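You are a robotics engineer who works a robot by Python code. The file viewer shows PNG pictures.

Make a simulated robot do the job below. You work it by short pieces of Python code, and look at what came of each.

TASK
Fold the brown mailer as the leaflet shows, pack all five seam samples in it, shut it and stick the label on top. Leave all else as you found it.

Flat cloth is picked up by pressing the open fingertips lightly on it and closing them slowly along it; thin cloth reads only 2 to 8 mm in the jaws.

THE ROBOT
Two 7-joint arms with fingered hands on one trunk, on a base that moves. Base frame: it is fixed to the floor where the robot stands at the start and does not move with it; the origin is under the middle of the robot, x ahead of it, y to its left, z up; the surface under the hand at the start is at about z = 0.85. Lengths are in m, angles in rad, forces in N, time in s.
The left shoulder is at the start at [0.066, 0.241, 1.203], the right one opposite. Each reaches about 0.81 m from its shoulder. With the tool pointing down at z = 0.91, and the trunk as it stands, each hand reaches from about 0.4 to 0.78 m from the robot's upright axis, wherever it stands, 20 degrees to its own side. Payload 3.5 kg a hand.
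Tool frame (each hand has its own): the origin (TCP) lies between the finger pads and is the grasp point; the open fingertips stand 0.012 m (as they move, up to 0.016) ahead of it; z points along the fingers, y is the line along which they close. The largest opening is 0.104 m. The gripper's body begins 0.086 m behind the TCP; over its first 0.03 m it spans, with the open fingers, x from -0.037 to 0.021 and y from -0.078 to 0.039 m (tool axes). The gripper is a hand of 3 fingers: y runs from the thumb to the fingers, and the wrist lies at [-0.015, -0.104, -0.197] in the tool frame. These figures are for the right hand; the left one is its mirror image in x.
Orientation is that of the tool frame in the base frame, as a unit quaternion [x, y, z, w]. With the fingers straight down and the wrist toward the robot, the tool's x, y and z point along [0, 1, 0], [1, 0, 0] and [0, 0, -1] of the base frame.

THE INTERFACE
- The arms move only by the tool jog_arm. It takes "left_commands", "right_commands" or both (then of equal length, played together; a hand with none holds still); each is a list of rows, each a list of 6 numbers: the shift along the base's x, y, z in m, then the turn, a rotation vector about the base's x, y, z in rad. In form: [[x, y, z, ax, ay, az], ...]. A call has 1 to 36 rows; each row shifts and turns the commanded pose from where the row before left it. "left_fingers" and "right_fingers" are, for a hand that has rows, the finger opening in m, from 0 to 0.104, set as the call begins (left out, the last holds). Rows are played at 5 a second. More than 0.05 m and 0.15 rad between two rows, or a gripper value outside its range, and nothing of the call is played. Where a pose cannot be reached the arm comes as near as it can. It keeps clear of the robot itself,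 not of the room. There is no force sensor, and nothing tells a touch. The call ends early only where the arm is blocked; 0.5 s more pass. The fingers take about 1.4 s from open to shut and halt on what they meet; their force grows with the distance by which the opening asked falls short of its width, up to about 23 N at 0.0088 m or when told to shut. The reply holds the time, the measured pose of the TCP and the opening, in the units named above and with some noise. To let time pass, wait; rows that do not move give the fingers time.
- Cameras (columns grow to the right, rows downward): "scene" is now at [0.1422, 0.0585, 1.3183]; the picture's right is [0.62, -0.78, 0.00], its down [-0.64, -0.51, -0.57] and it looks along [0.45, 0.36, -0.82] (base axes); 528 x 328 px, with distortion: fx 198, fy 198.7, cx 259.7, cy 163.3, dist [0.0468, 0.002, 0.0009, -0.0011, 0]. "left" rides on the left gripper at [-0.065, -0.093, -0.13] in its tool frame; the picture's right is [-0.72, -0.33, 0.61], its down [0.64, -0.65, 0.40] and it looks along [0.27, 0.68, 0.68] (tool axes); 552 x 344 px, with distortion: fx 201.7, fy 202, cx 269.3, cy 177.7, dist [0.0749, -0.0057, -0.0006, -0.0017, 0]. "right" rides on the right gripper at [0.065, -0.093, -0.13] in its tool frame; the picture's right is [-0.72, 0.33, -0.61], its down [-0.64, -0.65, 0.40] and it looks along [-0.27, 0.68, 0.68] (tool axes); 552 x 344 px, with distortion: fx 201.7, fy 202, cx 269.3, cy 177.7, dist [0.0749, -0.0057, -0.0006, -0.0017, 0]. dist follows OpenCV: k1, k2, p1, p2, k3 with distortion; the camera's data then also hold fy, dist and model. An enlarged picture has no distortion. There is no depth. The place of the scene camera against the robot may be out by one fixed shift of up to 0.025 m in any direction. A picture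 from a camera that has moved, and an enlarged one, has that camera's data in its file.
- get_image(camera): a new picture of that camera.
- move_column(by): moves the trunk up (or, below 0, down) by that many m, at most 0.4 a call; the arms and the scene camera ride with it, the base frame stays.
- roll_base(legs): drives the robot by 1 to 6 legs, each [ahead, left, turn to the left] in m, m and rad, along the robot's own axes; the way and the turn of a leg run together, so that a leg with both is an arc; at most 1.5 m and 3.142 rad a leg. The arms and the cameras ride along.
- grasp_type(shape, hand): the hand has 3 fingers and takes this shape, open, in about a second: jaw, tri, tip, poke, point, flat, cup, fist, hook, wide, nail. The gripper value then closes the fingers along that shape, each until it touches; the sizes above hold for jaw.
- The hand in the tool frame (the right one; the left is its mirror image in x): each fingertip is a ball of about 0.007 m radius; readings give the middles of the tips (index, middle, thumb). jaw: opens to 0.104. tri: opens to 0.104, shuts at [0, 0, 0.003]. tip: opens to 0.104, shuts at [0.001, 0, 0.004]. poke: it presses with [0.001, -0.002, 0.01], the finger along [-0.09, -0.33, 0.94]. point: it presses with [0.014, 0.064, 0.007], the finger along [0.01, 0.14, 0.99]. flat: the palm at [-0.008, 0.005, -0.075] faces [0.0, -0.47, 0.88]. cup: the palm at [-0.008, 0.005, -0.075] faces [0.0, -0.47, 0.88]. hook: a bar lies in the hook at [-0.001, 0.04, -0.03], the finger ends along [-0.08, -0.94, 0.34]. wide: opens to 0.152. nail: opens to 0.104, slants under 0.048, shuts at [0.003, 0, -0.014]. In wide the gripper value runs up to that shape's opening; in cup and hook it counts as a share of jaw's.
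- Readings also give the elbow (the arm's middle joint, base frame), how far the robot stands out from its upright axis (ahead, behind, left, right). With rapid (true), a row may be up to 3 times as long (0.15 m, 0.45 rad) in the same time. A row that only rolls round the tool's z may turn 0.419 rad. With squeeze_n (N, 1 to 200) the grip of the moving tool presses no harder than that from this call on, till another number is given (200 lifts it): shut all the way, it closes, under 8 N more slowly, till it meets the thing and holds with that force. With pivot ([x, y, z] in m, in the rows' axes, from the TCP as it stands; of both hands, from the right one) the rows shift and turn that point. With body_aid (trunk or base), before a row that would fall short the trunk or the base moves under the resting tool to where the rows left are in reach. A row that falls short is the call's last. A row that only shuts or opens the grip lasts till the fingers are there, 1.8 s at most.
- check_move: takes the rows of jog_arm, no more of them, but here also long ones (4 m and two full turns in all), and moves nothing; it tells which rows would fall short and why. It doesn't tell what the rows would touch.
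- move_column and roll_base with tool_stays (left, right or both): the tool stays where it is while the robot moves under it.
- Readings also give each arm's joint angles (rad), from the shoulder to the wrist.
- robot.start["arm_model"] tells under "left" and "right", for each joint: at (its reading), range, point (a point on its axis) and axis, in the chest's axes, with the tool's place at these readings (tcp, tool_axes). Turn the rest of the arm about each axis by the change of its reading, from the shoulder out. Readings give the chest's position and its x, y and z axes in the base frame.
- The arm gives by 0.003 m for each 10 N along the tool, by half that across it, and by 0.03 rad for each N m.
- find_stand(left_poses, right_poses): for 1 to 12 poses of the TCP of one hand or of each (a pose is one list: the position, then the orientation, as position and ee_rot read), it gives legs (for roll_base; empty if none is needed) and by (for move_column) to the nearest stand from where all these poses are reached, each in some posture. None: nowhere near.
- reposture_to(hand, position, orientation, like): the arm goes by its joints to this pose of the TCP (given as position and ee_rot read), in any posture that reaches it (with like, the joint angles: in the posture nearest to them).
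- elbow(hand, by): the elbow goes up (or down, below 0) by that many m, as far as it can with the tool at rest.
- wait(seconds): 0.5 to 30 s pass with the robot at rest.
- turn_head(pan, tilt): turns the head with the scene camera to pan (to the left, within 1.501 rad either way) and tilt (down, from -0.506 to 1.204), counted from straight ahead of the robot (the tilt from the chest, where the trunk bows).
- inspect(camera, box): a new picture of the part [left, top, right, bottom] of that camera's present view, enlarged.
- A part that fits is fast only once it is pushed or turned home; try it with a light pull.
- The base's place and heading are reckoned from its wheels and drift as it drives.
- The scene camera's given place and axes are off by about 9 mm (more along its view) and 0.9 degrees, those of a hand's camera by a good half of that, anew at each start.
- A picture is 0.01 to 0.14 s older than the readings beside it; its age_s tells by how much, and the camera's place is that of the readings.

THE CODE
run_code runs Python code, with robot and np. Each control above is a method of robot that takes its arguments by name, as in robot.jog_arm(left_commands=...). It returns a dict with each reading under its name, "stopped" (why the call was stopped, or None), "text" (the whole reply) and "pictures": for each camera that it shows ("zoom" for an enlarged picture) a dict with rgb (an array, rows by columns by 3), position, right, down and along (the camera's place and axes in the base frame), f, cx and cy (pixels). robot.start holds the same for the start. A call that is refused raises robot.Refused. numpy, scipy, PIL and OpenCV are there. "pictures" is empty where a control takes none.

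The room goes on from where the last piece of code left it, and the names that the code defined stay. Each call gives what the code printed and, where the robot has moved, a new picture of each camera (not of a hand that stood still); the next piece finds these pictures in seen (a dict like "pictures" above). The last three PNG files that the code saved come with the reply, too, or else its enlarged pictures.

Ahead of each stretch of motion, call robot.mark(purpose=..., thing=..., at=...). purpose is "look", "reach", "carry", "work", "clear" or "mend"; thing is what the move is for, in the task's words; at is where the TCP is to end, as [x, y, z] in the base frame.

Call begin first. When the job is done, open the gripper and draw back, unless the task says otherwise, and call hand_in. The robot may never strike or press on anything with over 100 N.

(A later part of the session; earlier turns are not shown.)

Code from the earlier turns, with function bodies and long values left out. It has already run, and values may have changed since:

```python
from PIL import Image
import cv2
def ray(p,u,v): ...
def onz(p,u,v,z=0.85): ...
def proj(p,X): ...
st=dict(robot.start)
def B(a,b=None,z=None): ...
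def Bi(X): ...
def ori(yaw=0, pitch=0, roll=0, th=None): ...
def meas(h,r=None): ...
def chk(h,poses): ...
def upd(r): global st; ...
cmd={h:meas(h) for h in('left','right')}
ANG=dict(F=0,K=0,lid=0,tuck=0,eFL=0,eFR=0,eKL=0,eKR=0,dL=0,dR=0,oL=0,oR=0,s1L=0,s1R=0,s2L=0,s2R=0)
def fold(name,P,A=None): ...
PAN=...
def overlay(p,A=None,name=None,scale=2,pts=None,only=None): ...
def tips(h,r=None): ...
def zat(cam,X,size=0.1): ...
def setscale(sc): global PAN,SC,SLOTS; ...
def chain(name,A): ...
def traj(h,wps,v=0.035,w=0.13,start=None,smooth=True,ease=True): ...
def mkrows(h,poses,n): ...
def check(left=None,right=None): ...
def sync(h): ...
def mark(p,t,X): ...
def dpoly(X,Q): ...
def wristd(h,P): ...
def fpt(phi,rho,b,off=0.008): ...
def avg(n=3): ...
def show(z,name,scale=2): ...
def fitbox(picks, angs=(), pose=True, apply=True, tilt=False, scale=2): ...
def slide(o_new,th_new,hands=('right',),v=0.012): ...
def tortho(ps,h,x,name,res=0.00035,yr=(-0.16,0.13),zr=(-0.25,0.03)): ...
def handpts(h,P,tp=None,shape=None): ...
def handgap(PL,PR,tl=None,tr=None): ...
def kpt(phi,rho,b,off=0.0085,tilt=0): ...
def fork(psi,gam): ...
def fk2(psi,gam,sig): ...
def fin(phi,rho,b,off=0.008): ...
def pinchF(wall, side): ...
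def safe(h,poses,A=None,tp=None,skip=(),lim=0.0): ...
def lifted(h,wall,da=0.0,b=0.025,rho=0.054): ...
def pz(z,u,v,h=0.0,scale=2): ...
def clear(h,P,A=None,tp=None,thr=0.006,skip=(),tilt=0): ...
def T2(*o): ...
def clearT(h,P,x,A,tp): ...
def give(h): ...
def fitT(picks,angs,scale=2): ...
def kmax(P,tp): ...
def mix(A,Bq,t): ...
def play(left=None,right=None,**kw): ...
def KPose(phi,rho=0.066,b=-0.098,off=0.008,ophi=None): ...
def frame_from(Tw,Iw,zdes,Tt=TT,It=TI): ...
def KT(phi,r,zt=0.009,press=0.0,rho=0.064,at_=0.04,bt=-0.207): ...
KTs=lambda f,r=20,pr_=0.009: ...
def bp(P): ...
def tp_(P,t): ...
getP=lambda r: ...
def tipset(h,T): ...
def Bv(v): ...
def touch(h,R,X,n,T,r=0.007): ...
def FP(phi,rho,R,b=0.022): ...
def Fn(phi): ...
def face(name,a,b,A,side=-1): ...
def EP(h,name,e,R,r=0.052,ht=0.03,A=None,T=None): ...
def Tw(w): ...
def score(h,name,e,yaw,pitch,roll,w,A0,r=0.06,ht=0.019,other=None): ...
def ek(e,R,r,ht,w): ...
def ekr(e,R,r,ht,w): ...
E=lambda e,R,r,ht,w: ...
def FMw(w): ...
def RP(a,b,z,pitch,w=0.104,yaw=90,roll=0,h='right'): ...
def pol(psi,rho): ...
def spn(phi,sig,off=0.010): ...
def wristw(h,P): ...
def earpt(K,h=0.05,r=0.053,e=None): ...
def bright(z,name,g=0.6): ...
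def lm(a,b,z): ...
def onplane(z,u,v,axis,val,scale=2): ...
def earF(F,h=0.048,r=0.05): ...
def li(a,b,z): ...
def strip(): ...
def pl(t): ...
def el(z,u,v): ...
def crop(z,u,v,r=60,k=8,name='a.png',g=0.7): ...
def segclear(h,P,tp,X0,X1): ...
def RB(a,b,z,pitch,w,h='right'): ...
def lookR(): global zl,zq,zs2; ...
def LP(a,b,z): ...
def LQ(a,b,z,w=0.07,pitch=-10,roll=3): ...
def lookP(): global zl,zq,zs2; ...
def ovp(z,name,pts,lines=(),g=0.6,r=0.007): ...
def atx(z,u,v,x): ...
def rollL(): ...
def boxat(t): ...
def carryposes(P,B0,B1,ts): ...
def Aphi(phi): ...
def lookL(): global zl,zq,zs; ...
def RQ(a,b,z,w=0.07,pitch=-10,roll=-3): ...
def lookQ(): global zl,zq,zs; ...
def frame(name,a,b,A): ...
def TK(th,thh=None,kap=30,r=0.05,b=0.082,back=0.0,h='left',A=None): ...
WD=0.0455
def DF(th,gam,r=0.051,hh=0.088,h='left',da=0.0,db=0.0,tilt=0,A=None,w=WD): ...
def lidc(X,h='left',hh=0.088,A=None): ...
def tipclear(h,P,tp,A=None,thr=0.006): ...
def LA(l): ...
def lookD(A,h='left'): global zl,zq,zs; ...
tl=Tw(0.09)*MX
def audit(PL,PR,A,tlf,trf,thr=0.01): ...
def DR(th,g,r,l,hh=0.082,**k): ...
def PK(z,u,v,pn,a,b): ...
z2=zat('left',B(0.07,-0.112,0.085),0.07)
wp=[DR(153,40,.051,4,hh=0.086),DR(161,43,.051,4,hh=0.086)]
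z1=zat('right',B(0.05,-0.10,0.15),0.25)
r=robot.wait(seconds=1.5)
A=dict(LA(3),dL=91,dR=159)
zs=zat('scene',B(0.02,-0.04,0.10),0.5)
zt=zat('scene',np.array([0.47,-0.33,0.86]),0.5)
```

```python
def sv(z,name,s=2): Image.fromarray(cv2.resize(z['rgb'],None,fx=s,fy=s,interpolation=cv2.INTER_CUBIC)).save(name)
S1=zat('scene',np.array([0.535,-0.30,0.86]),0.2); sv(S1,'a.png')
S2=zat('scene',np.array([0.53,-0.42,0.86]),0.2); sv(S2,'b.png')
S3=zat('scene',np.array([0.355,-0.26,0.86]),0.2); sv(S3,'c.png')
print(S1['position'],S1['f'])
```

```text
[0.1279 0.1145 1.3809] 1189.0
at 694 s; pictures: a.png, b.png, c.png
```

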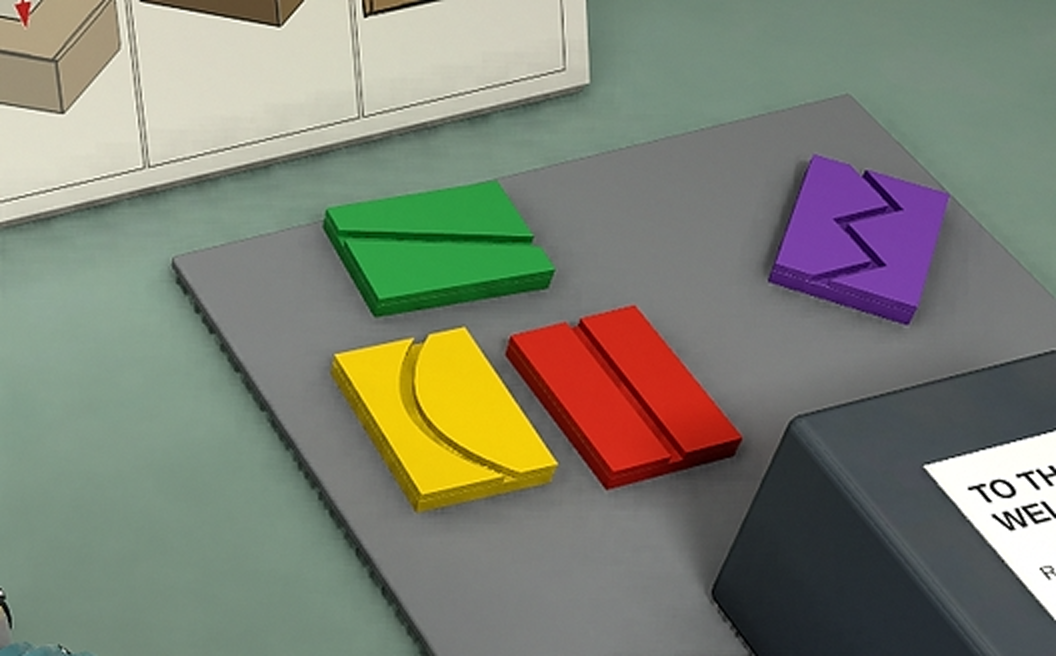

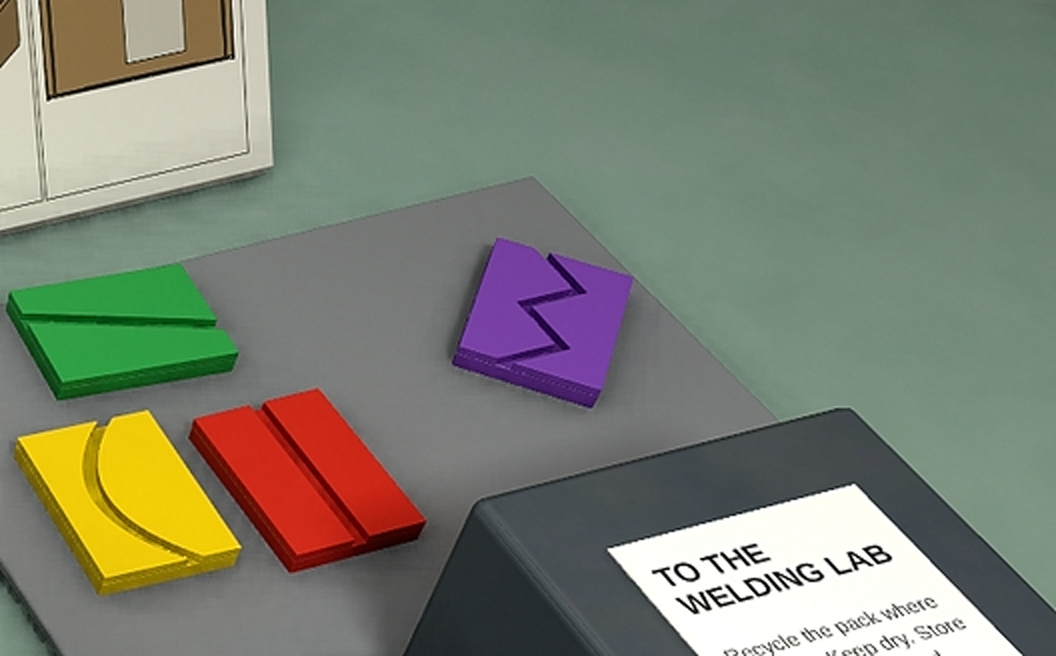

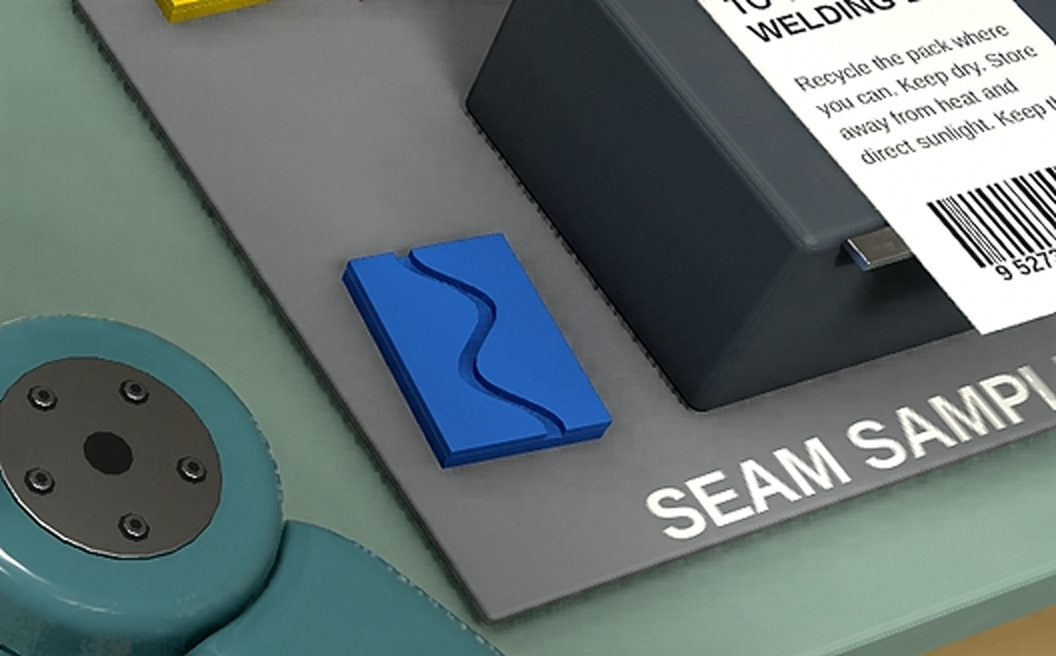

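```python
def W(z,u,v,zw): return onz(z,(u+.5)/2-.5,(v+.5)/2-.5,zw)
def vh(z,top,bot,z0):
    Xb=W(z,*bot,z0); o,d=ray(z,(top[0]+.5)/2-.5,(top[1]+.5)/2-.5); t=((Xb-o)[:2]@d[:2])/(d[:2]@d[:2]); return (o+t*d)[2]-z0
ZM=0.8514+0.0025
print('thick',vh(S1,(422,494),(420,512),ZM),vh(S1,(380,300),(377,317),ZM),vh(S1,(611,472),(607,490),ZM),vh(S3,(447,452),(444,469),ZM),vh(S1,(915,307),(908,325),ZM))
print('mat',vh(S3,(488,615),(488,622),0.8514))
ZT=ZM+0.0095
C={'green':(S1,[(327,209),(497,181),(555,269),(380,300)]),'yellow':(S1,[(335,354),(464,327),(557,464),(422,494)]),'red':(S1,[(510,335),(635,306),(742,437),(611,472)]),'purple':(S1,[(814,155),(950,194),(915,307),(773,264)]),'blue':(S3,[(348,261),(502,233),(611,421),(447,452)])}
SAM={}
for n,(z,uv) in C.items():
    P=np.array([W(z,u,v,ZT) for u,v in uv]); e1=(P[1]-P[0]+P[2]-P[3])/2; e2=(P[0]-P[3]+P[1]-P[2])/2
    el,es=(e1,e2) if np.linalg.norm(e1)>np.linalg.norm(e2) else (e2,e1)
    a=np.degrees(np.arctan2(el[1],el[0])); a2=np.degrees(np.arctan2(es[1],es[0]))
    SAM[n]=dict(c=P.mean(0),ang=a,P=P); print(n,P.mean(0).round(4),'L',np.linalg.norm(el).round(4),'W',np.linalg.norm(es).round(4),'long dir',a.round(1),'short dir',a2.round(1))
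print('mat corners',W(S1,173,258,ZM),W(S1,849,95,ZM),W(S3,488,615,ZM))
print('disp h',vh(S3,(812,250),(697,410),ZM),vh(S1,(793,418),(714,593),ZM))
print('disp bottom',W(S3,697,410,ZM),W(S3,467,103,ZM))
```

```text
thick 0.007579403587256506 0.007299162532071968 0.007560427152580318 0.006924625554568964 0.007614761192015096
mat 0.002547773364906303
green [ 0.5809 -0.2931  0.8634] L 0.0601 W 0.0437 long dir -97.7 short dir -7.9
yellow [ 0.5153 -0.254   0.8634] L 0.06 W 0.0438 long dir -5.3 short dir -95.5
red [ 0.5035 -0.3102  0.8634] L 0.0597 W 0.0444 long dir -3.3 short dir -93.5
purple [ 0.5354 -0.4243  0.8634] L 0.0606 W 0.044 long dir -49.4 short dir -137.7
blue [ 0.3585 -0.2409  0.8634] L 0.0598 W 0.0447 long dir -9.9 short dir -99.6
mat corners [ 0.6127 -0.2144  0.8539] [ 0.6016 -0.4742  0.8539] [ 0.2949 -0.2017  0.8539]
disp h 0.0711775182469182 0.07252590789554503
disp bottom [ 0.3234 -0.2876  0.8539] [ 0.431  -0.2939  0.8539]
at 694 s; pictures: none, as the robot has not moved
```

```python
ZT=ZM+0.0078
for n,(z,uv) in C.items():
    P=np.array([W(z,u,v,ZT) for u,v in uv]); SAM[n]['c']=P.mean(0); SAM[n]['P']=P; print(n,P.mean(0).round(4))
print('leaflet br',W(S1,588,86,0.8514),'bottom mid',W(S1,0,228,0.8514), st['trunk travel left (down, up)'])
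def oriw(yaw,pitch=0,roll=0): return ori(yaw,pitch,roll,th=0.0)
A10=dict(K=91,lid=9,dL=90,dR=90)
G=SAM['green']['c']; HG=(np.r_[G[:2]+[-0.002,0.0],ZM+0.055],oriw(-7.8))
Dout=DR(88,0,.051,4,hh=0.088,db=0.04,da=0.003)
wR=[DR(139,31,.051,4,hh=0.086),DR(110,9,.051,5,hh=0.086),DR(88,0,.051,6,hh=0.086,db=0.004,da=0.003),Dout,(np.array([0.545,-0.17,0.985]),mix(Dout,HG,0.55)[1]),(HG[0]+[-0.003,0.012,0.025],mix(Dout,HG,0.95)[1]),HG]
PR=traj('right',wR,v=[0.015,0.015,0.015,0.03,0.04,0.04,0.025],w=0.13)
cL=cmd['left']; PARK=(B(-0.05,0.2,0.17),ori(-50,5,-15))
wL=[(cL[0]+[0,0,0.03],cL[1]),(B(-0.012,0.012,0.088),ori(-40,0,6)),(B(-0.052,0.06,0.122),ori(-58,4,2)),(B(-0.068,0.14,0.145),ori(-58,5,-5)),PARK]
PL=[cL]*9+traj('left',wL,v=[0.02,0.03,0.035,0.035,0.03],w=0.14)
audit(PL,PR,lambda i:dict(A10,dR=(150 if i<3 else 120 if i<6 else 90)),tl,Tw(WD))
print(check(left=PL,right=PR))
```

```text
green [ 0.5824 -0.2945  0.8617]
yellow [ 0.5166 -0.2552  0.8617]
red [ 0.5047 -0.3116  0.8617]
purple [ 0.5368 -0.426   0.8617]
blue [ 0.3593 -0.2421  0.8617]
leaflet br [ 0.6413 -0.3939  0.8514] bottom mid [ 0.6486 -0.1693  0.8514] [-0.37, 0.384]
0 [-0.004  0.007  0.001] 0.45 {'thumb/table': 0.002, 'finger/table': 0.003} | [ 0.063 -0.086  0.163] 0.34 {'thumb/dR': -0.001, 'tip2/dR': -0.005} 0.075
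1 [-0.004  0.007  0.001] 0.45 {'thumb/table': 0.002, 'finger/table': 0.003} | [ 0.056 -0.091  0.163] 0.35 {'tip2/dR': 0.0} 0.079
2 [-0.004  0.007  0.001] 0.45 {'thumb/table': 0.002, 'finger/table': 0.003} | [ 0.053 -0.095  0.163] 0.36 {'tip2/dR': 0.009} 0.083
3 [-0.004  0.007  0.001] 0.45 {'thumb/table': 0.002, 'finger/table': 0.003} | [ 0.05  -0.098  0.162] 0.38 {'thumb/dR': 0.005, 'tip2/dR': -0.005} 0.088
4 [-0.004  0.007  0.001] 0.45 {'thumb/table': 0.002, 'finger/table': 0.003} | [ 0.048 -0.104  0.162] 0.4 {'tip0/dR': 0.01, 'tip1/lid': 0.01, 'tip1/dR': 0.008, 'tip2/dR': 0.004} 0.095
5 [-0.004  0.007  0.001] 0.45 {'thumb/table': 0.002, 'finger/table': 0.003} | [ 0.049 -0.117  0.162] 0.42 {} 0.108
6 [-0.004  0.007  0.001] 0.45 {'thumb/table': 0.002, 'finger/table': 0.003} | [ 0.052 -0.142  0.163] 0.44 {} 0.131
7 [-0.004  0.007  0.001] 0.45 {'thumb/table': 0.002, 'finger/table': 0.003} | [ 0.055 -0.171  0.165] 0.45 {} 0.158
8 [-0.004  0.007  0.001] 0.45 {'thumb/table': 0.002, 'finger/table': 0.003} | [ 0.058 -0.198  0.163] 0.44 {} 0.181
9 [-0.004  0.007  0.009] 0.45 {'thumb/table': 0.01} | [ 0.063 -0.224  0.159] 0.44 {} 0.2
10 [-0.004  0.007  0.029] 0.44 {} | [ 0.068 -0.25   0.155] 0.44 {} 0.217
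11 [-0.006  0.008  0.058] 0.43 {} | [ 0.072 -0.274  0.149] 0.44 {} 0.236
12 [-0.011  0.012  0.086] 0.41 {} | [ 0.076 -0.299  0.143] 0.44 {} 0.256
13 [-0.024  0.023  0.103] 0.38 {} | [ 0.08  -0.323  0.136] 0.44 {} 0.288
14 [-0.043  0.046  0.115] 0.35 {} | [ 0.082 -0.348  0.13 ] 0.44 {} 0.336
15 [-0.057  0.07   0.126] 0.33 {} | [ 0.083 -0.374  0.122] 0.45 {} 0.373
16 [-0.067  0.103  0.135] 0.3 {} | [ 0.085 -0.4    0.112] 0.45 {} 0.406
17 [-0.069  0.136  0.144] 0.29 {'finger/dL': 0.008} | [ 0.085 -0.424  0.101] 0.45 {} 0.437
18 [-0.062  0.163  0.154] 0.29 {} | [ 0.086 -0.444  0.088] 0.45 {} 0.46
19 [-0.055  0.188  0.164] 0.3 {} | [ 0.086 -0.457  0.07 ] 0.46 {} 0.482
20 [-0.05  0.2   0.17] 0.3 {} | [ 0.086 -0.462  0.057] 0.46 {} 0.494
left: every row is in reach
right: every row is in reach
True
at 694 s; pictures: scene
```

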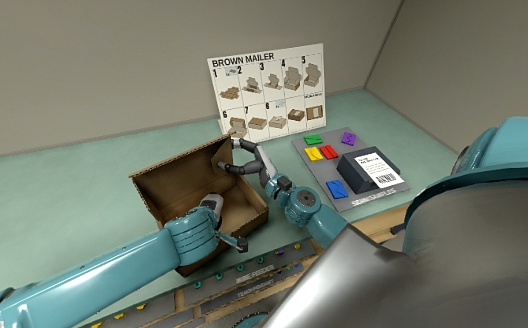

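```python
wL=[(cL[0]+[0,0,0.03],cL[1]),(B(-0.012,0.012,0.088),ori(-41,0,6)),(B(-0.054,0.06,0.12),ori(-62,4,2)),(B(-0.07,0.142,0.14),ori(-68,8,-4)),(B(-0.055,0.21,0.17),ori(-55,8,-12))]
PL=[cL]*8+traj('left',wL,v=[0.02,0.03,0.035,0.035,0.03],w=0.14)
def minclear(h,PP,A,tp,thr=0.03):
    best=(9,None,None)
    for i,l in enumerate(PP):
        for k,v in {**clear(h,l,A,tp,thr,skip=('base',)),**tipclear(h,l,tp,A,thr)}.items():
            if 'base' not in k and 'table' not in k and v<best[0]: best=(v,k,i)
    return best
m=minclear('left',PL,dict(A10,lid=11),tl); print(m)
if check(left=PL,right=PR) and m[0]>0.007:
    mark('reach','green seam sample',HG[0])
    play(left=PL,right=PR,rf=0.058)
    zs=zat('scene',B(0.02,0.0,0.10),0.5); overlay(zs,name='a.png',A=A10)
    zr=zat('right',G,0.16); sv(zr,'b.png')
```

```text
(0.012, 'wrist/tuck', 12)
left: every row is in reach
right: every row is in reach
left box [-0.0559  0.2119  0.1701] err [-0.0009  0.0019  0.0001] rot [ 0.0006 -0.0037 -0.0043] w 0.0898 jaw q [1.491, 1.004, -1.703, 2.295, 1.271, -0.625, 0.37]
    tips [[-0.0311, 0.1661, 0.1749], [-0.0171, 0.1758, 0.1714], [-0.0873, 0.2529, 0.1604]] elbow [-0.209   0.5966  0.3891]
right box [ 0.0861 -0.4642  0.0576] err [-0.     -0.0023  0.0001] rot [ 0.0027 -0.0008  0.0045] w 0.0595 jaw q [-0.166, 1.349, -0.072, 1.52, 0.955, -0.689, 0.674]
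    tips [[0.1219, -0.4713, 0.0536], [0.1156, -0.4876, 0.053], [0.0517, -0.4509, 0.0549]] elbow [-0.2772 -0.4289  0.3501]
stopped None t 699.4
at 699 s; pictures: scene, right, left, a.png, b.png
```

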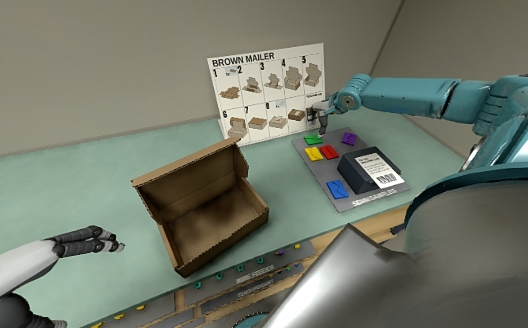

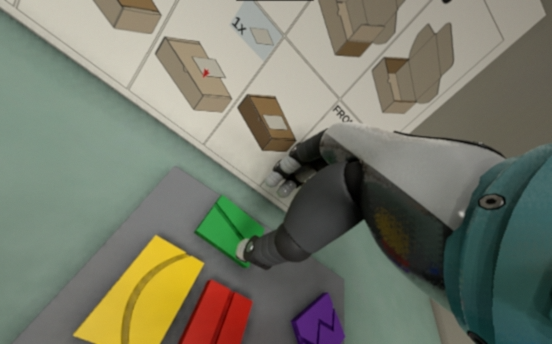

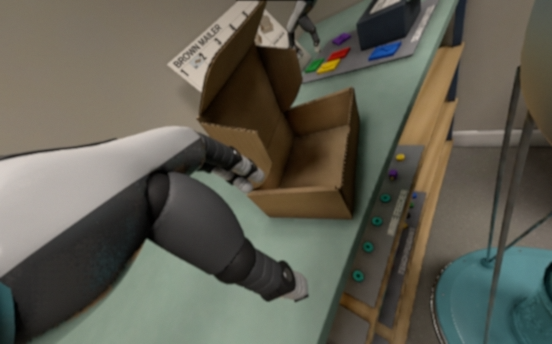

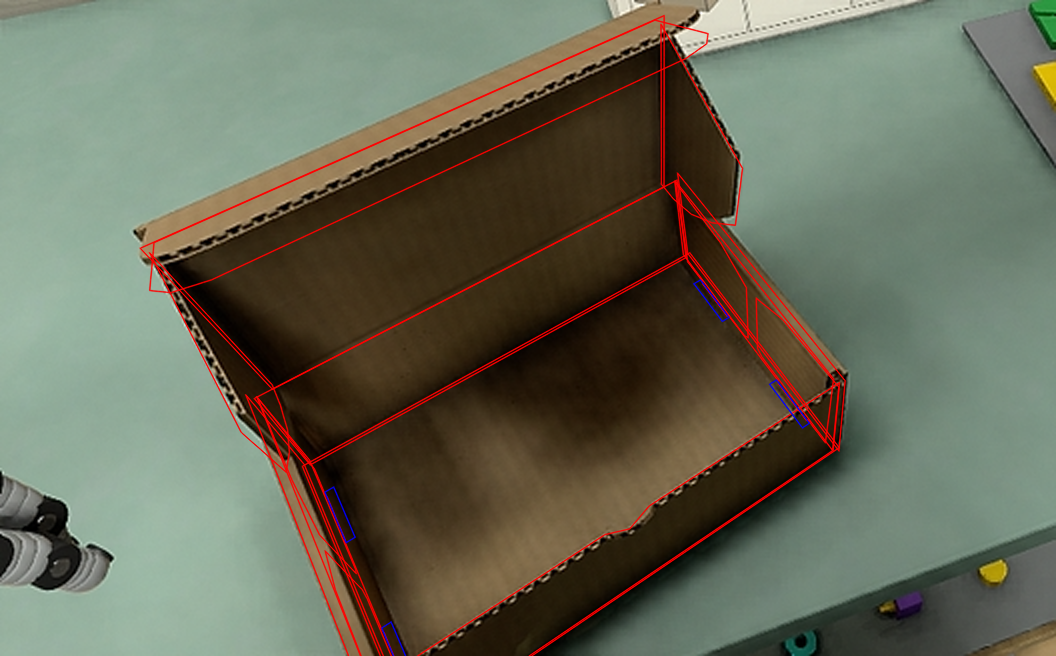

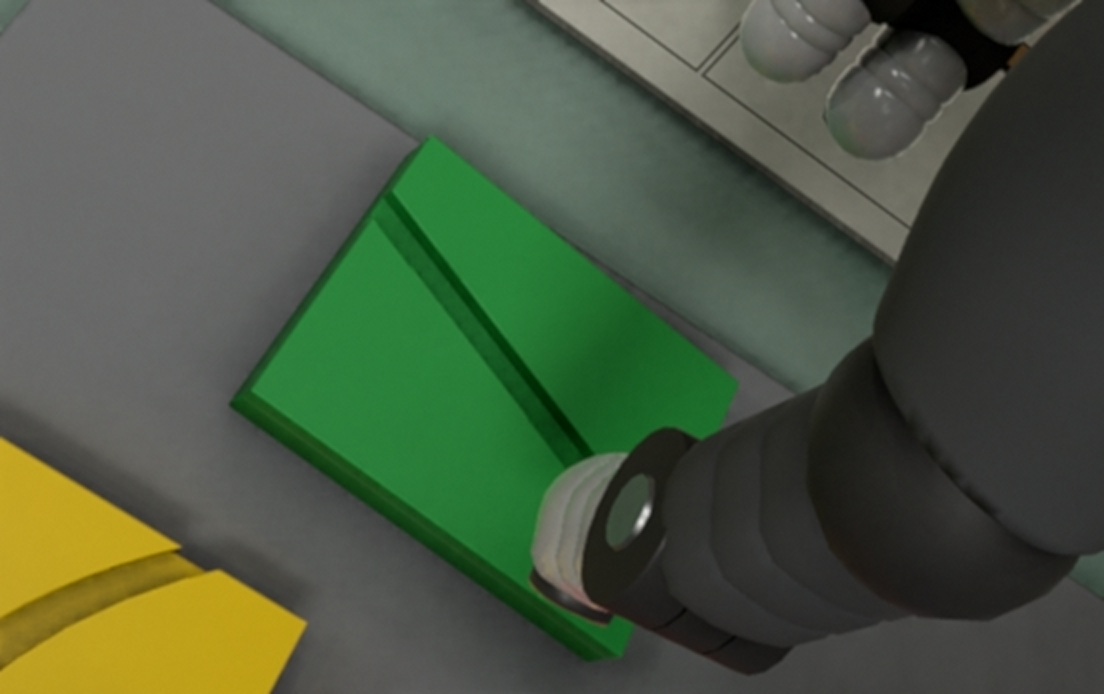

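```python
prs=[((327,209),(433,137)),((497,181),(739,384)),((380,300),(252,391)),((464,327),(306,622))]
for a,b in prs:
    X=B(T2((S1,*a),(zr,*b)))
    print(np.round(X,4),W(S1,*a,ZT).round(4),W(zr,*b,ZT).round(4))
z2=zat('right',np.array([0.51,-0.29,0.86]),0.22); 
ovp(z2,'a.png',None,None) if False else None
im=cv2.resize(z2['rgb'],None,fx=2,fy=2,interpolation=cv2.INTER_CUBIC).copy()
def drawS(z,name,extra=None):
    im=np.ascontiguousarray(cv2.resize(z['rgb'],None,fx=2,fy=2,interpolation=cv2.INTER_CUBIC))
    for n,s in SAM.items():
        if ((s['P']-z['position'])@z['along']).min()>0.02:
            uv=(proj(z,s['P'])+0.5)*2-0.5
            if np.abs(uv).max()<1e4: cv2.polylines(im,[np.round(uv*8).astype(np.int32)],True,(255,255,255),1,cv2.LINE_AA,3)
    Image.fromarray(im).save(name)
drawS(z2,'a.png')
```

```text
Traceback (most recent call last):
  File "code259", line 3, in <module>
    X=B(T2((S1,*a),(zr,*b)))
  File "code11", line 11, in B
    v=np.array(a if b is None else [a,b,z],float); return BOX['o']+v@Rz(BOX['th']).T
ValueError: setting an array element with a sequence. The requested array has an inhomogeneous shape after 1 dimensions. The detected shape was (2,) + inhomogeneous part.
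at 699 s; pictures: none, as the robot has not moved
```

```python
def TW(*pk):
    r=T2(*pk); return B(r[0]),r[1]
for a,b in prs:
    X,e=TW((S1,*a),(zr,*b))
    print(np.round(X,4),e,W(S1,*a,ZT).round(4),W(zr,*b,ZT).round(4))
z2=zat('right',np.array([0.51,-0.29,0.86]),0.22); 
def drawS(z,name,extra=None):
    im=np.ascontiguousarray(cv2.resize(z['rgb'],None,fx=2,fy=2,interpolation=cv2.INTER_CUBIC))
    for n,s in SAM.items():
        if ((s['P']-z['position'])@z['along']).min()>0.02:
            uv=(proj(z,s['P'])+0.5)*2-0.5
            if np.abs(uv).max()<1e4: cv2.polylines(im,[np.round(uv*8).astype(np.int32)],True,(255,255,255),1,cv2.LINE_AA,3)
    Image.fromarray(im).save(name)
drawS(z2,'a.png')
```

```text
[ 0.5997 -0.2628  0.869 ] [0.0016, 0.0016] [ 0.6082 -0.2676  0.8617] [ 0.6025 -0.2653  0.8617]
[ 0.5862 -0.316   0.8763] [0.0012, 0.0012] [ 0.6    -0.3273  0.8617] [ 0.5938 -0.3258  0.8617]
[ 0.556  -0.2559  0.8706] [0.0013, 0.0013] [ 0.5646 -0.2616  0.8617] [ 0.5583 -0.2588  0.8617]
[ 0.535  -0.2725  0.8726] [0.0012, 0.0012] [ 0.5445 -0.2798  0.8617] [ 0.5371 -0.277   0.8617]
at 699 s; pictures: a.png
```

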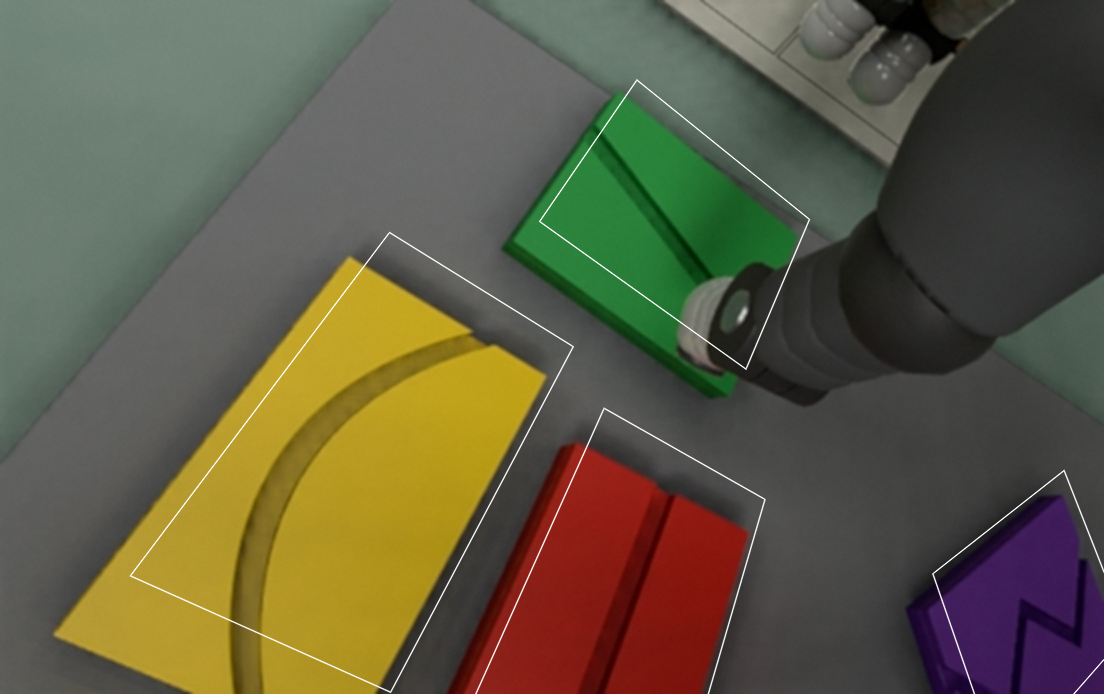

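```python
print(Tw(0.054),Tw(0.044))
Pg=(np.array([0.5757,-0.2950,ZM+0.0108]),oriw(-8.0))
mark('reach','green seam sample',Pg[0])
play(right=traj('right',[(Pg[0]+[0,0,0.016],Pg[1]),Pg],v=[0.012,0.005]),rf=0.054)
print(meas('right')[0],give('right'),tips('right').round(4))
zr2=zat('right',np.array([0.565,-0.285,0.862]),0.14); sv(zr2,'a.png')
```

```text
[[ 0.006   0.034   0.004 ]
 [-0.011   0.034   0.004 ]
 [ 0.     -0.0345  0.0025]] [[ 0.006   0.029   0.004 ]
 [-0.011   0.029   0.004 ]
 [ 0.     -0.0295  0.0025]]
left box [-0.0561  0.2121  0.17  ] err [-0.0011  0.0021  0.    ] rot [ 0.0006 -0.0037 -0.0043] w 0.0898 jaw q [1.491, 1.004, -1.703, 2.295, 1.269, -0.623, 0.368]
    tips [[-0.0313, 0.1662, 0.1748], [-0.0172, 0.176, 0.1713], [-0.0875, 0.253, 0.1603]] elbow [-0.209   0.5966  0.3891]
right box [ 0.0826 -0.4615  0.0182] err [ 0.0012 -0.0002  0.0049] rot [ 0.0035  0.0018 -0.0005] w 0.0537 jaw q [-0.084, 1.234, -0.147, 1.447, 0.874, -0.665, 0.641]
    tips [[0.117, -0.4685, 0.014], [0.1098, -0.4838, 0.014], [0.0482, -0.4488, 0.0148]] elbow [-0.2787 -0.4191  0.3162]
stopped None t 701.0
[ 0.5769 -0.2949  0.8696] [ 0.0012 -0.0002  0.0049] [[ 0.612  -0.2937  0.8654]
 [ 0.6086 -0.3103  0.8654]
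 [ 0.5405 -0.2906  0.8662]]
at 701 s; pictures: scene, right, a.png
```

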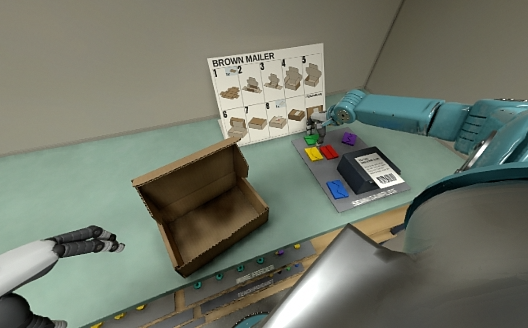

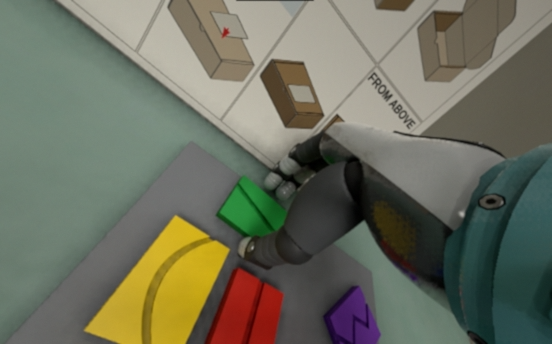

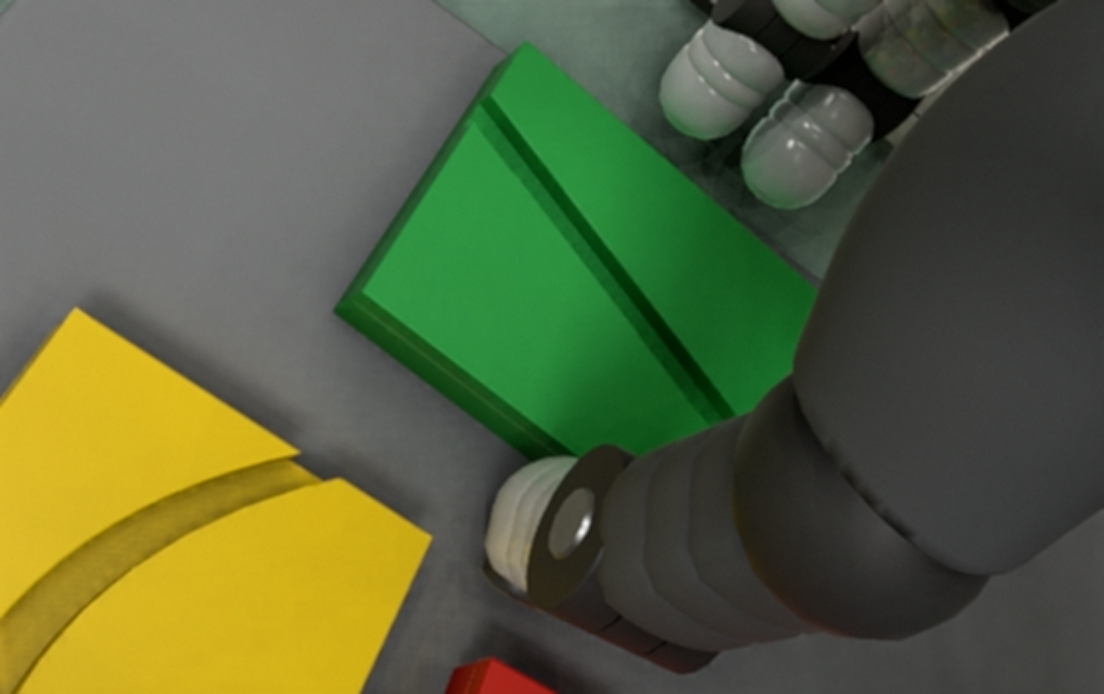

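```python
for a,b in [((433,137),(527,43)),((252,391),(360,291)),((306,622),(431,538)),((230,404),(335,311)),((181,548),(302,453))]:
    print(TW((zr,*a),(zr2,*b)))
print(TW((z2,350,256),(zr2,76,308)),TW((z2,578,443),(zr2,491,659)))
z3=zat('right',np.array([0.59,-0.215,0.858]),0.1); sv(z3,'a.png')
```

```text
(array([ 0.5965, -0.2631,  0.8713]), [0.0004, 0.0004])
(array([ 0.5541, -0.2563,  0.873 ]), [0.0002, 0.0002])
(array([ 0.5334, -0.2725,  0.8761]), [0.0002, 0.0002])
(array([ 0.5535, -0.2561,  0.8674]), [0.0004, 0.0004])
(array([ 0.5342, -0.2562,  0.8785]), [0.0003, 0.0003])
(array([ 0.5382, -0.232 ,  0.8742]), [0.0005, 0.0005]) (array([ 0.5257, -0.2836,  0.8752]), [0.0, 0.0])
at 701 s; pictures: a.png
```

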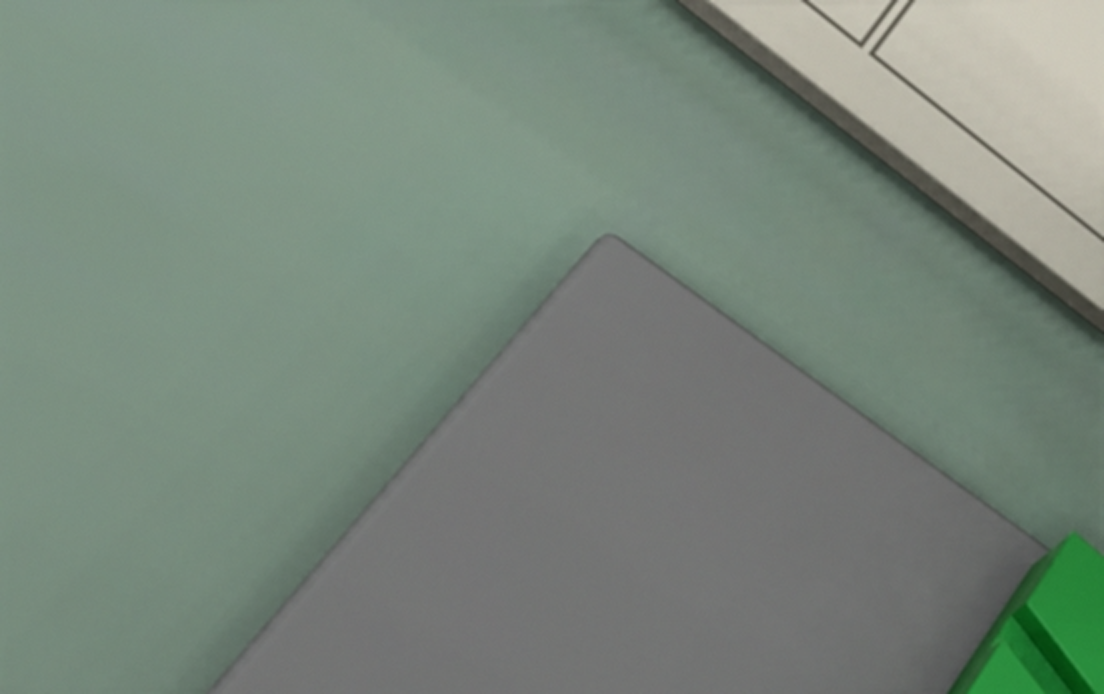

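```python
ZM=0.8597; ZT=ZM+0.0078
Pg=(np.array([0.5750,-0.2945,0.8682]),oriw(-8.0))
mark('reach','green seam sample',Pg[0])
play(right=[Pg,Pg,Pg,Pg],rf=0.0,squeeze_n=12)
print(meas('right')[0],give('right'),tips('right').round(4))
zr2=zat('right',np.array([0.575,-0.29,0.866]),0.12); sv(zr2,'a.png')
zs=zat('scene',np.array([0.575,-0.29,0.87]),0.2); sv(zs,'b.png')
```

```text
left box [-0.056  0.212  0.17 ] err [-0.001  0.002  0.   ] rot [ 0.0006 -0.0037 -0.0043] w 0.0898 jaw q [1.491, 1.004, -1.703, 2.295, 1.271, -0.625, 0.368]
    tips [[-0.0312, 0.1662, 0.1748], [-0.0171, 0.176, 0.1713], [-0.0874, 0.253, 0.1603]] elbow [-0.209   0.5966  0.3891]
right box [ 0.0808 -0.4617  0.0176] err [-0.     -0.001   0.0008] rot [ 0.0035  0.0018 -0.0005] w 0.0402 jaw q [-0.094, 1.237, -0.14, 1.456, 0.869, -0.665, 0.651]
    tips [[0.1076, -0.4655, 0.0137], [0.1006, -0.4818, 0.0134], [0.0548, -0.4512, 0.0148]] elbow [-0.2793 -0.4199  0.3152]
stopped None t 702.3
[ 0.5752 -0.2955  0.869 ] [-0.     -0.001   0.0008] [[ 0.6021 -0.2929  0.8651]
 [ 0.5991 -0.3104  0.8648]
 [ 0.5475 -0.2913  0.8662]]
at 702 s; pictures: scene, right, a.png, b.png
```

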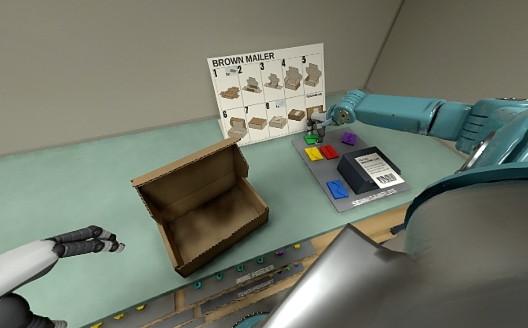

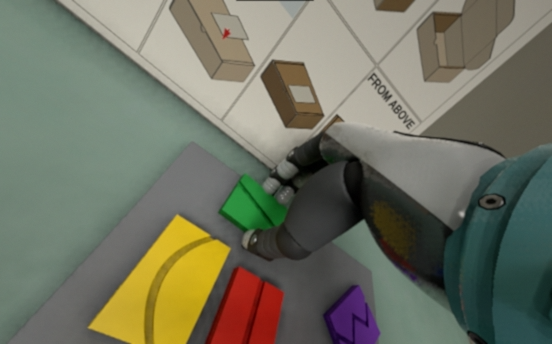

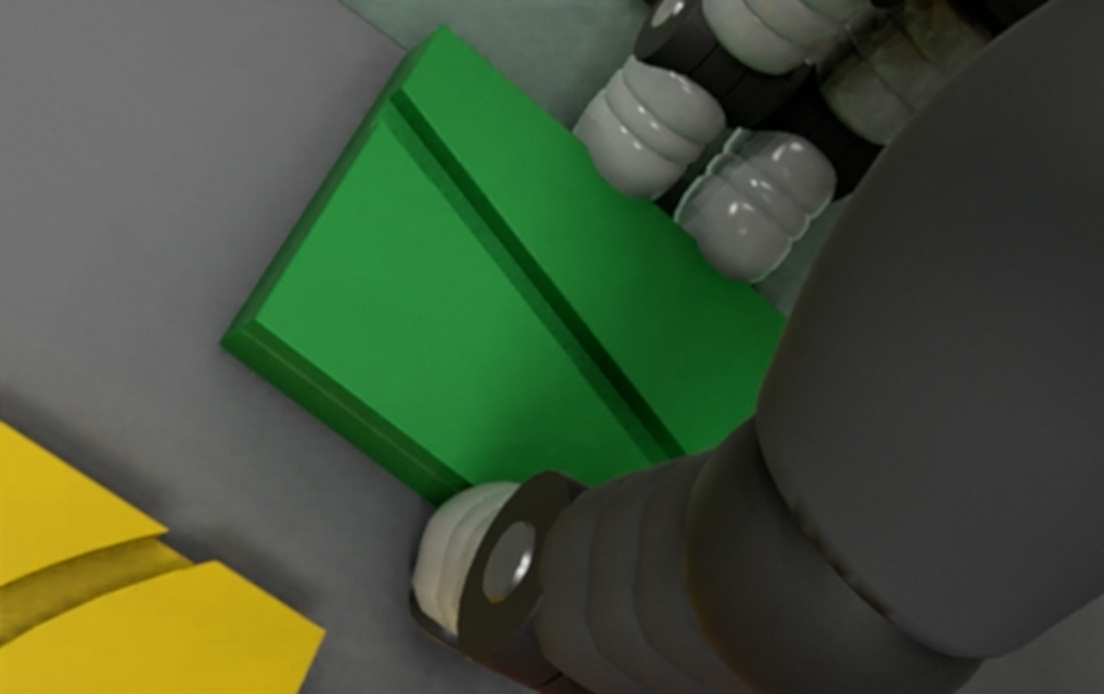

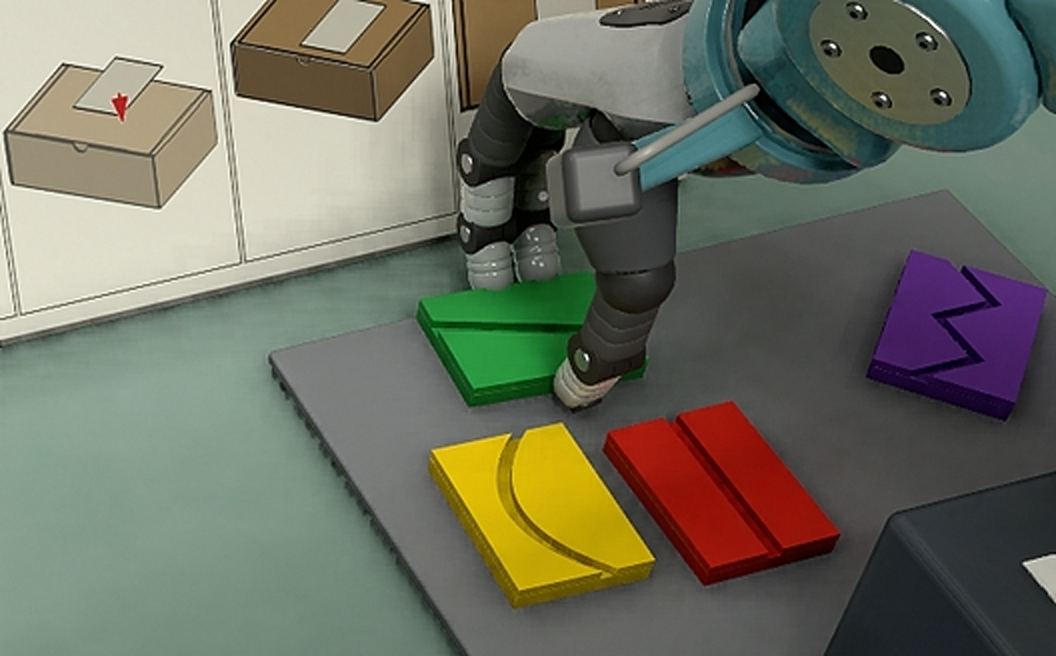

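```python
ANG.update(K=90,lid=7.5,dL=90,dR=90); A0=dict(ANG)
def sampcl(P,hx,hy,A):
    m=(9,None)
    for sx in (-1,0,1):
        for sy in (-1,0,1):
            X=P[0]+P[1]@np.array([sx*hx,sy*hy,0.0095])
            for k,v in PAN.items():
                if k=='base': continue
                d=dpoly(Bi(X),fold(k,v,A))-0.002
                if d<m[0]: m=(round(float(d),3),k)
    return m
def inpath(P0,bt,zt,yawt=0,mid=(50,-8,0),at_=0.0):
    y,p,r=mid; Rm=ori(y,p,r); Rt=ori(yawt,0,0)
    M1=(B(-0.045,-0.20,0.108),mix(P0,(P0[0],Rm),0.8)[1]); M2=(B(-0.064,-0.115,0.112),Rm)
    M3=(B(-0.025+at_,min(bt,0.0)*0.6-0.03+max(bt,0)*0.5,0.103),mix(M2,(P0[0],Rt),0.35)[1]); M4=(B(-0.002+at_,bt,zt+0.035),mix(M2,(P0[0],Rt),0.92)[1])
    U=(P0[0]+[0,0,0.025],P0[1]); U2=((P0[0]*0.55+M1[0]*0.45)*[1,1,0]+[0,0,0.945],mix(P0,(P0[0],Rm),0.35)[1])
    return [U,U2,M1,M2,M3,M4,(B(at_,bt,zt),Rt)]
for mid in [(50,-8,0),(60,0,0),(40,-12,-10),(30,-15,-15),(60,-10,-5)]:
    wp=inpath(cmd['right'],0.055,0.0135,0,mid); PR=traj('right',wp,v=[0.014,0.035,0.04,0.035,0.03,0.025,0.01],w=0.13)
    print(mid,len(PR),min(round(wristd('right',P),3) for P in PR),minclear('right',PR[6:],A0,Tw(0.043)),min(sampcl(P,0.035,0.023,A0) for P in PR[6:]),chk('right',PR))
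```

```text
(50, -8, 0) 25 0.243 (0.01, 'finger/dR', 6) (0.017, 'iR') every row is in reach
(60, 0, 0) 27 0.248 (0.019, 'finger/dR', 7) (0.017, 'F') every row is in reach
(40, -12, -10) 25 0.216 (0.012, 'finger/dR', 6) (0.01, 'oR') right hand would fall short: row 12, 13, 19, 20, 21, 22, 23, 24 (row 12: joint 4 at its end (1 is at the shoulder); short by 0.034 m and 0.07 rad; another posture of the arm reaches the last pose; with body_aid the robot looks for a place from which the rows are in reach)
(30, -15, -15) 25 0.215 (0.008, 'finger/dR', 6) (0.007, 'oR') right hand would fall short: row 11, 12, 13, 19, 20, 21, 22, 23, 24 (row 11: joint 4 at its end (1 is at the shoulder); short by 0.013 m and 0.035 rad; another posture of the arm reaches the last pose; with body_aid the robot looks for a place from which the rows are in reach)
(60, -10, -5) 27 0.242 (0.016, 'tip0/oR', 6) (0.014, 'iR') every row is in reach
at 702 s; pictures: scene
```

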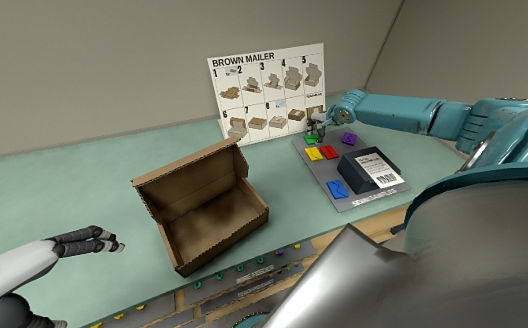

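```python
wp=inpath(cmd['right'],0.055,0.0135,0,(56,-2,0)); VIN=[0.012,0.035,0.04,0.035,0.03,0.025,0.01]
PR=traj('right',wp,v=VIN,w=0.135)
print(len(PR),minclear('right',PR[5:],A0,Tw(0.043)),min(sampcl(P,0.035,0.023,A0) for P in PR[5:]),min(handgap(meas('left'),P,tl,Tw(0.043)) for P in PR))
if check(right=PR):
    mark('carry','green seam sample',wp[-1][0])
    play(right=PR)
    zs=zat('scene',B(0.0,0.0,0.05),0.4); overlay(zs,name='a.png')
```

```text
26 (0.016, 'finger/dR', 8) (0.018, 'F') (0.062, 'finger', 'cam')
right: every row is in reach
left box [-0.0558  0.2119  0.17  ] err [-0.0008  0.0019  0.    ] rot [ 0.0006 -0.0037 -0.0043] w 0.0898 jaw q [1.491, 1.004, -1.703, 2.295, 1.269, -0.623, 0.368]
    tips [[-0.031, 0.166, 0.1748], [-0.017, 0.1758, 0.1713], [-0.0872, 0.2528, 0.1603]] elbow [-0.209   0.5966  0.3891]
right box [-0.0009  0.0544  0.0143] err [-0.0009 -0.0006  0.0008] rot [-0.0044 -0.0009  0.0001] w 0.0388 jaw q [0.223, 0.239, -0.808, 2.053, -0.246, -1.587, 0.901]
    tips [[0.0242, 0.0607, 0.0106], [0.0249, 0.043, 0.0103], [-0.0285, 0.0533, 0.0109]] elbow [-0.2528 -0.182   0.1301]
stopped None t 708.6
at 709 s; pictures: scene, right, a.png
```

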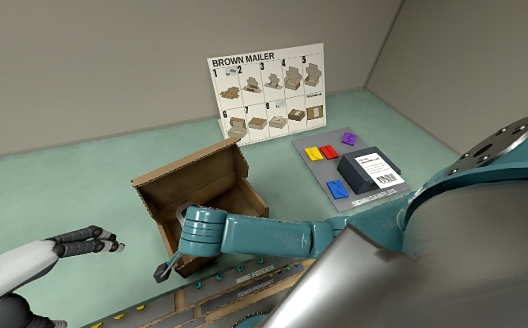

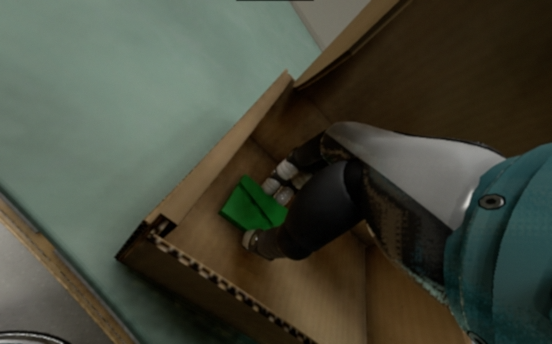

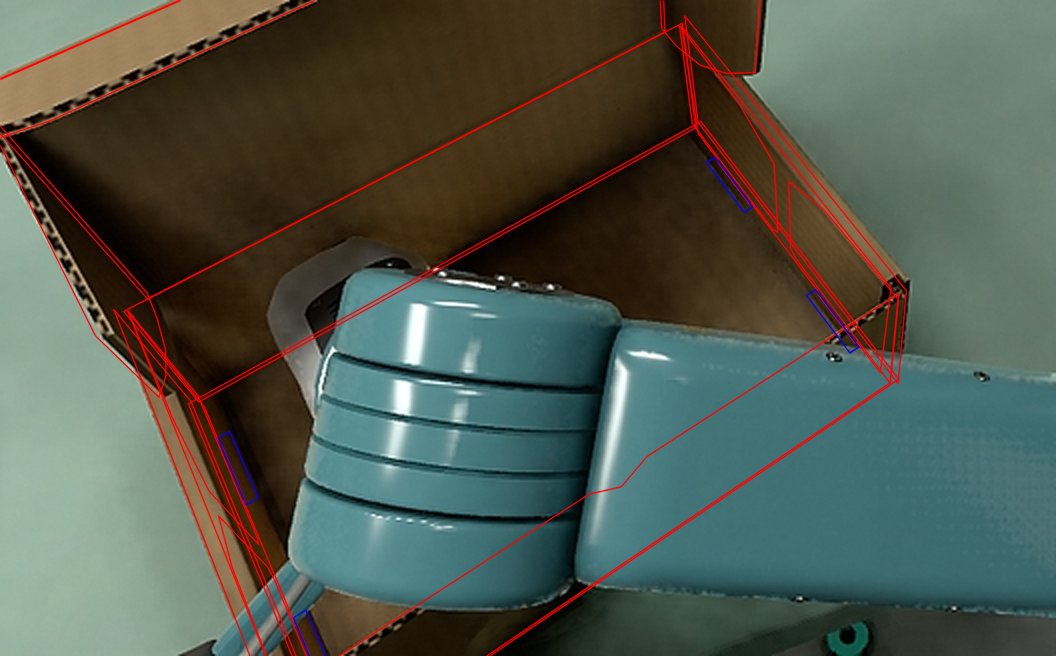

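```python
for n,(z,uv) in C.items():
    P=np.array([W(z,u,v,ZT) for u,v in uv]); SAM[n]['c']=P.mean(0); SAM[n]['P']=P; print(n,P.mean(0).round(4),round(SAM[n]['ang'],1))
print('yellow R',[W(z2,*p,ZT).round(4) for p in [(350,256),(546,376),(54,635)]],SAM['yellow']['P'].round(4))
print('red R',[W(z2,*p,ZT).round(4) for p in [(578,443),(748,532)]],SAM['red']['P'][:2].round(4))
print('purple R',[W(z2,*p,ZT).round(4) for p in [(1062,496),(925,600)]],SAM['purple']['P'][[0,3]].round(4))
def outpath(P0,Pg,mid=(56,-2,0),hov=0.022):
    y,p,r=mid; Rm=ori(y,p,r); b0=Bi(P0[0]); bt=b0[1]
    M1=(B(-0.045,-0.20,0.108),mix(Pg,(P0[0],Rm),0.8)[1]); M2=(B(-0.066,-0.115,0.112),Rm)
    M3=(B(-0.025,min(bt,0.0)*0.6-0.03+max(bt,0)*0.5,0.103),mix(M2,P0,0.35)[1]); M4=(P0[0]+[0,0,0.035],mix(M2,P0,0.95)[1])
    U2=((Pg[0]*0.6+M1[0]*0.4)*[1,1,0]+[0,0,0.94],mix(Pg,(P0[0],Rm),0.3)[1])
    return [M4,M3,M2,M1,U2,(Pg[0]+[0,0,hov],Pg[1])]
VOUT=[0.018,0.028,0.032,0.038,0.04,0.03]
```

```text
green [ 0.5773 -0.2899  0.8675] -97.7
yellow [ 0.5123 -0.2511  0.8675] -5.3
red [ 0.5005 -0.3069  0.8675] -3.3
purple [ 0.5322 -0.42    0.8675] -49.4
blue [ 0.3567 -0.2381  0.8675] -9.9
yellow R [array([ 0.5401, -0.2319,  0.8675]), array([ 0.5356, -0.2752,  0.8675]), array([ 0.4807, -0.2262,  0.8675])] [[ 0.544  -0.2322  0.8675]
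 [ 0.5398 -0.2754  0.8675]
 [ 0.4805 -0.27    0.8675]
 [ 0.4847 -0.2267  0.8675]]
red R [array([ 0.5272, -0.2866,  0.8675]), array([ 0.5247, -0.3296,  0.8675])] [[ 0.5317 -0.2868  0.8675]
 [ 0.5285 -0.3303  0.8675]]
purple R [array([ 0.5634, -0.4271,  0.8675]), array([ 0.5262, -0.3815,  0.8675])] [[ 0.5679 -0.4281  0.8675]
 [ 0.5288 -0.3825  0.8675]]
at 709 s; pictures: none, as the robot has not moved
```

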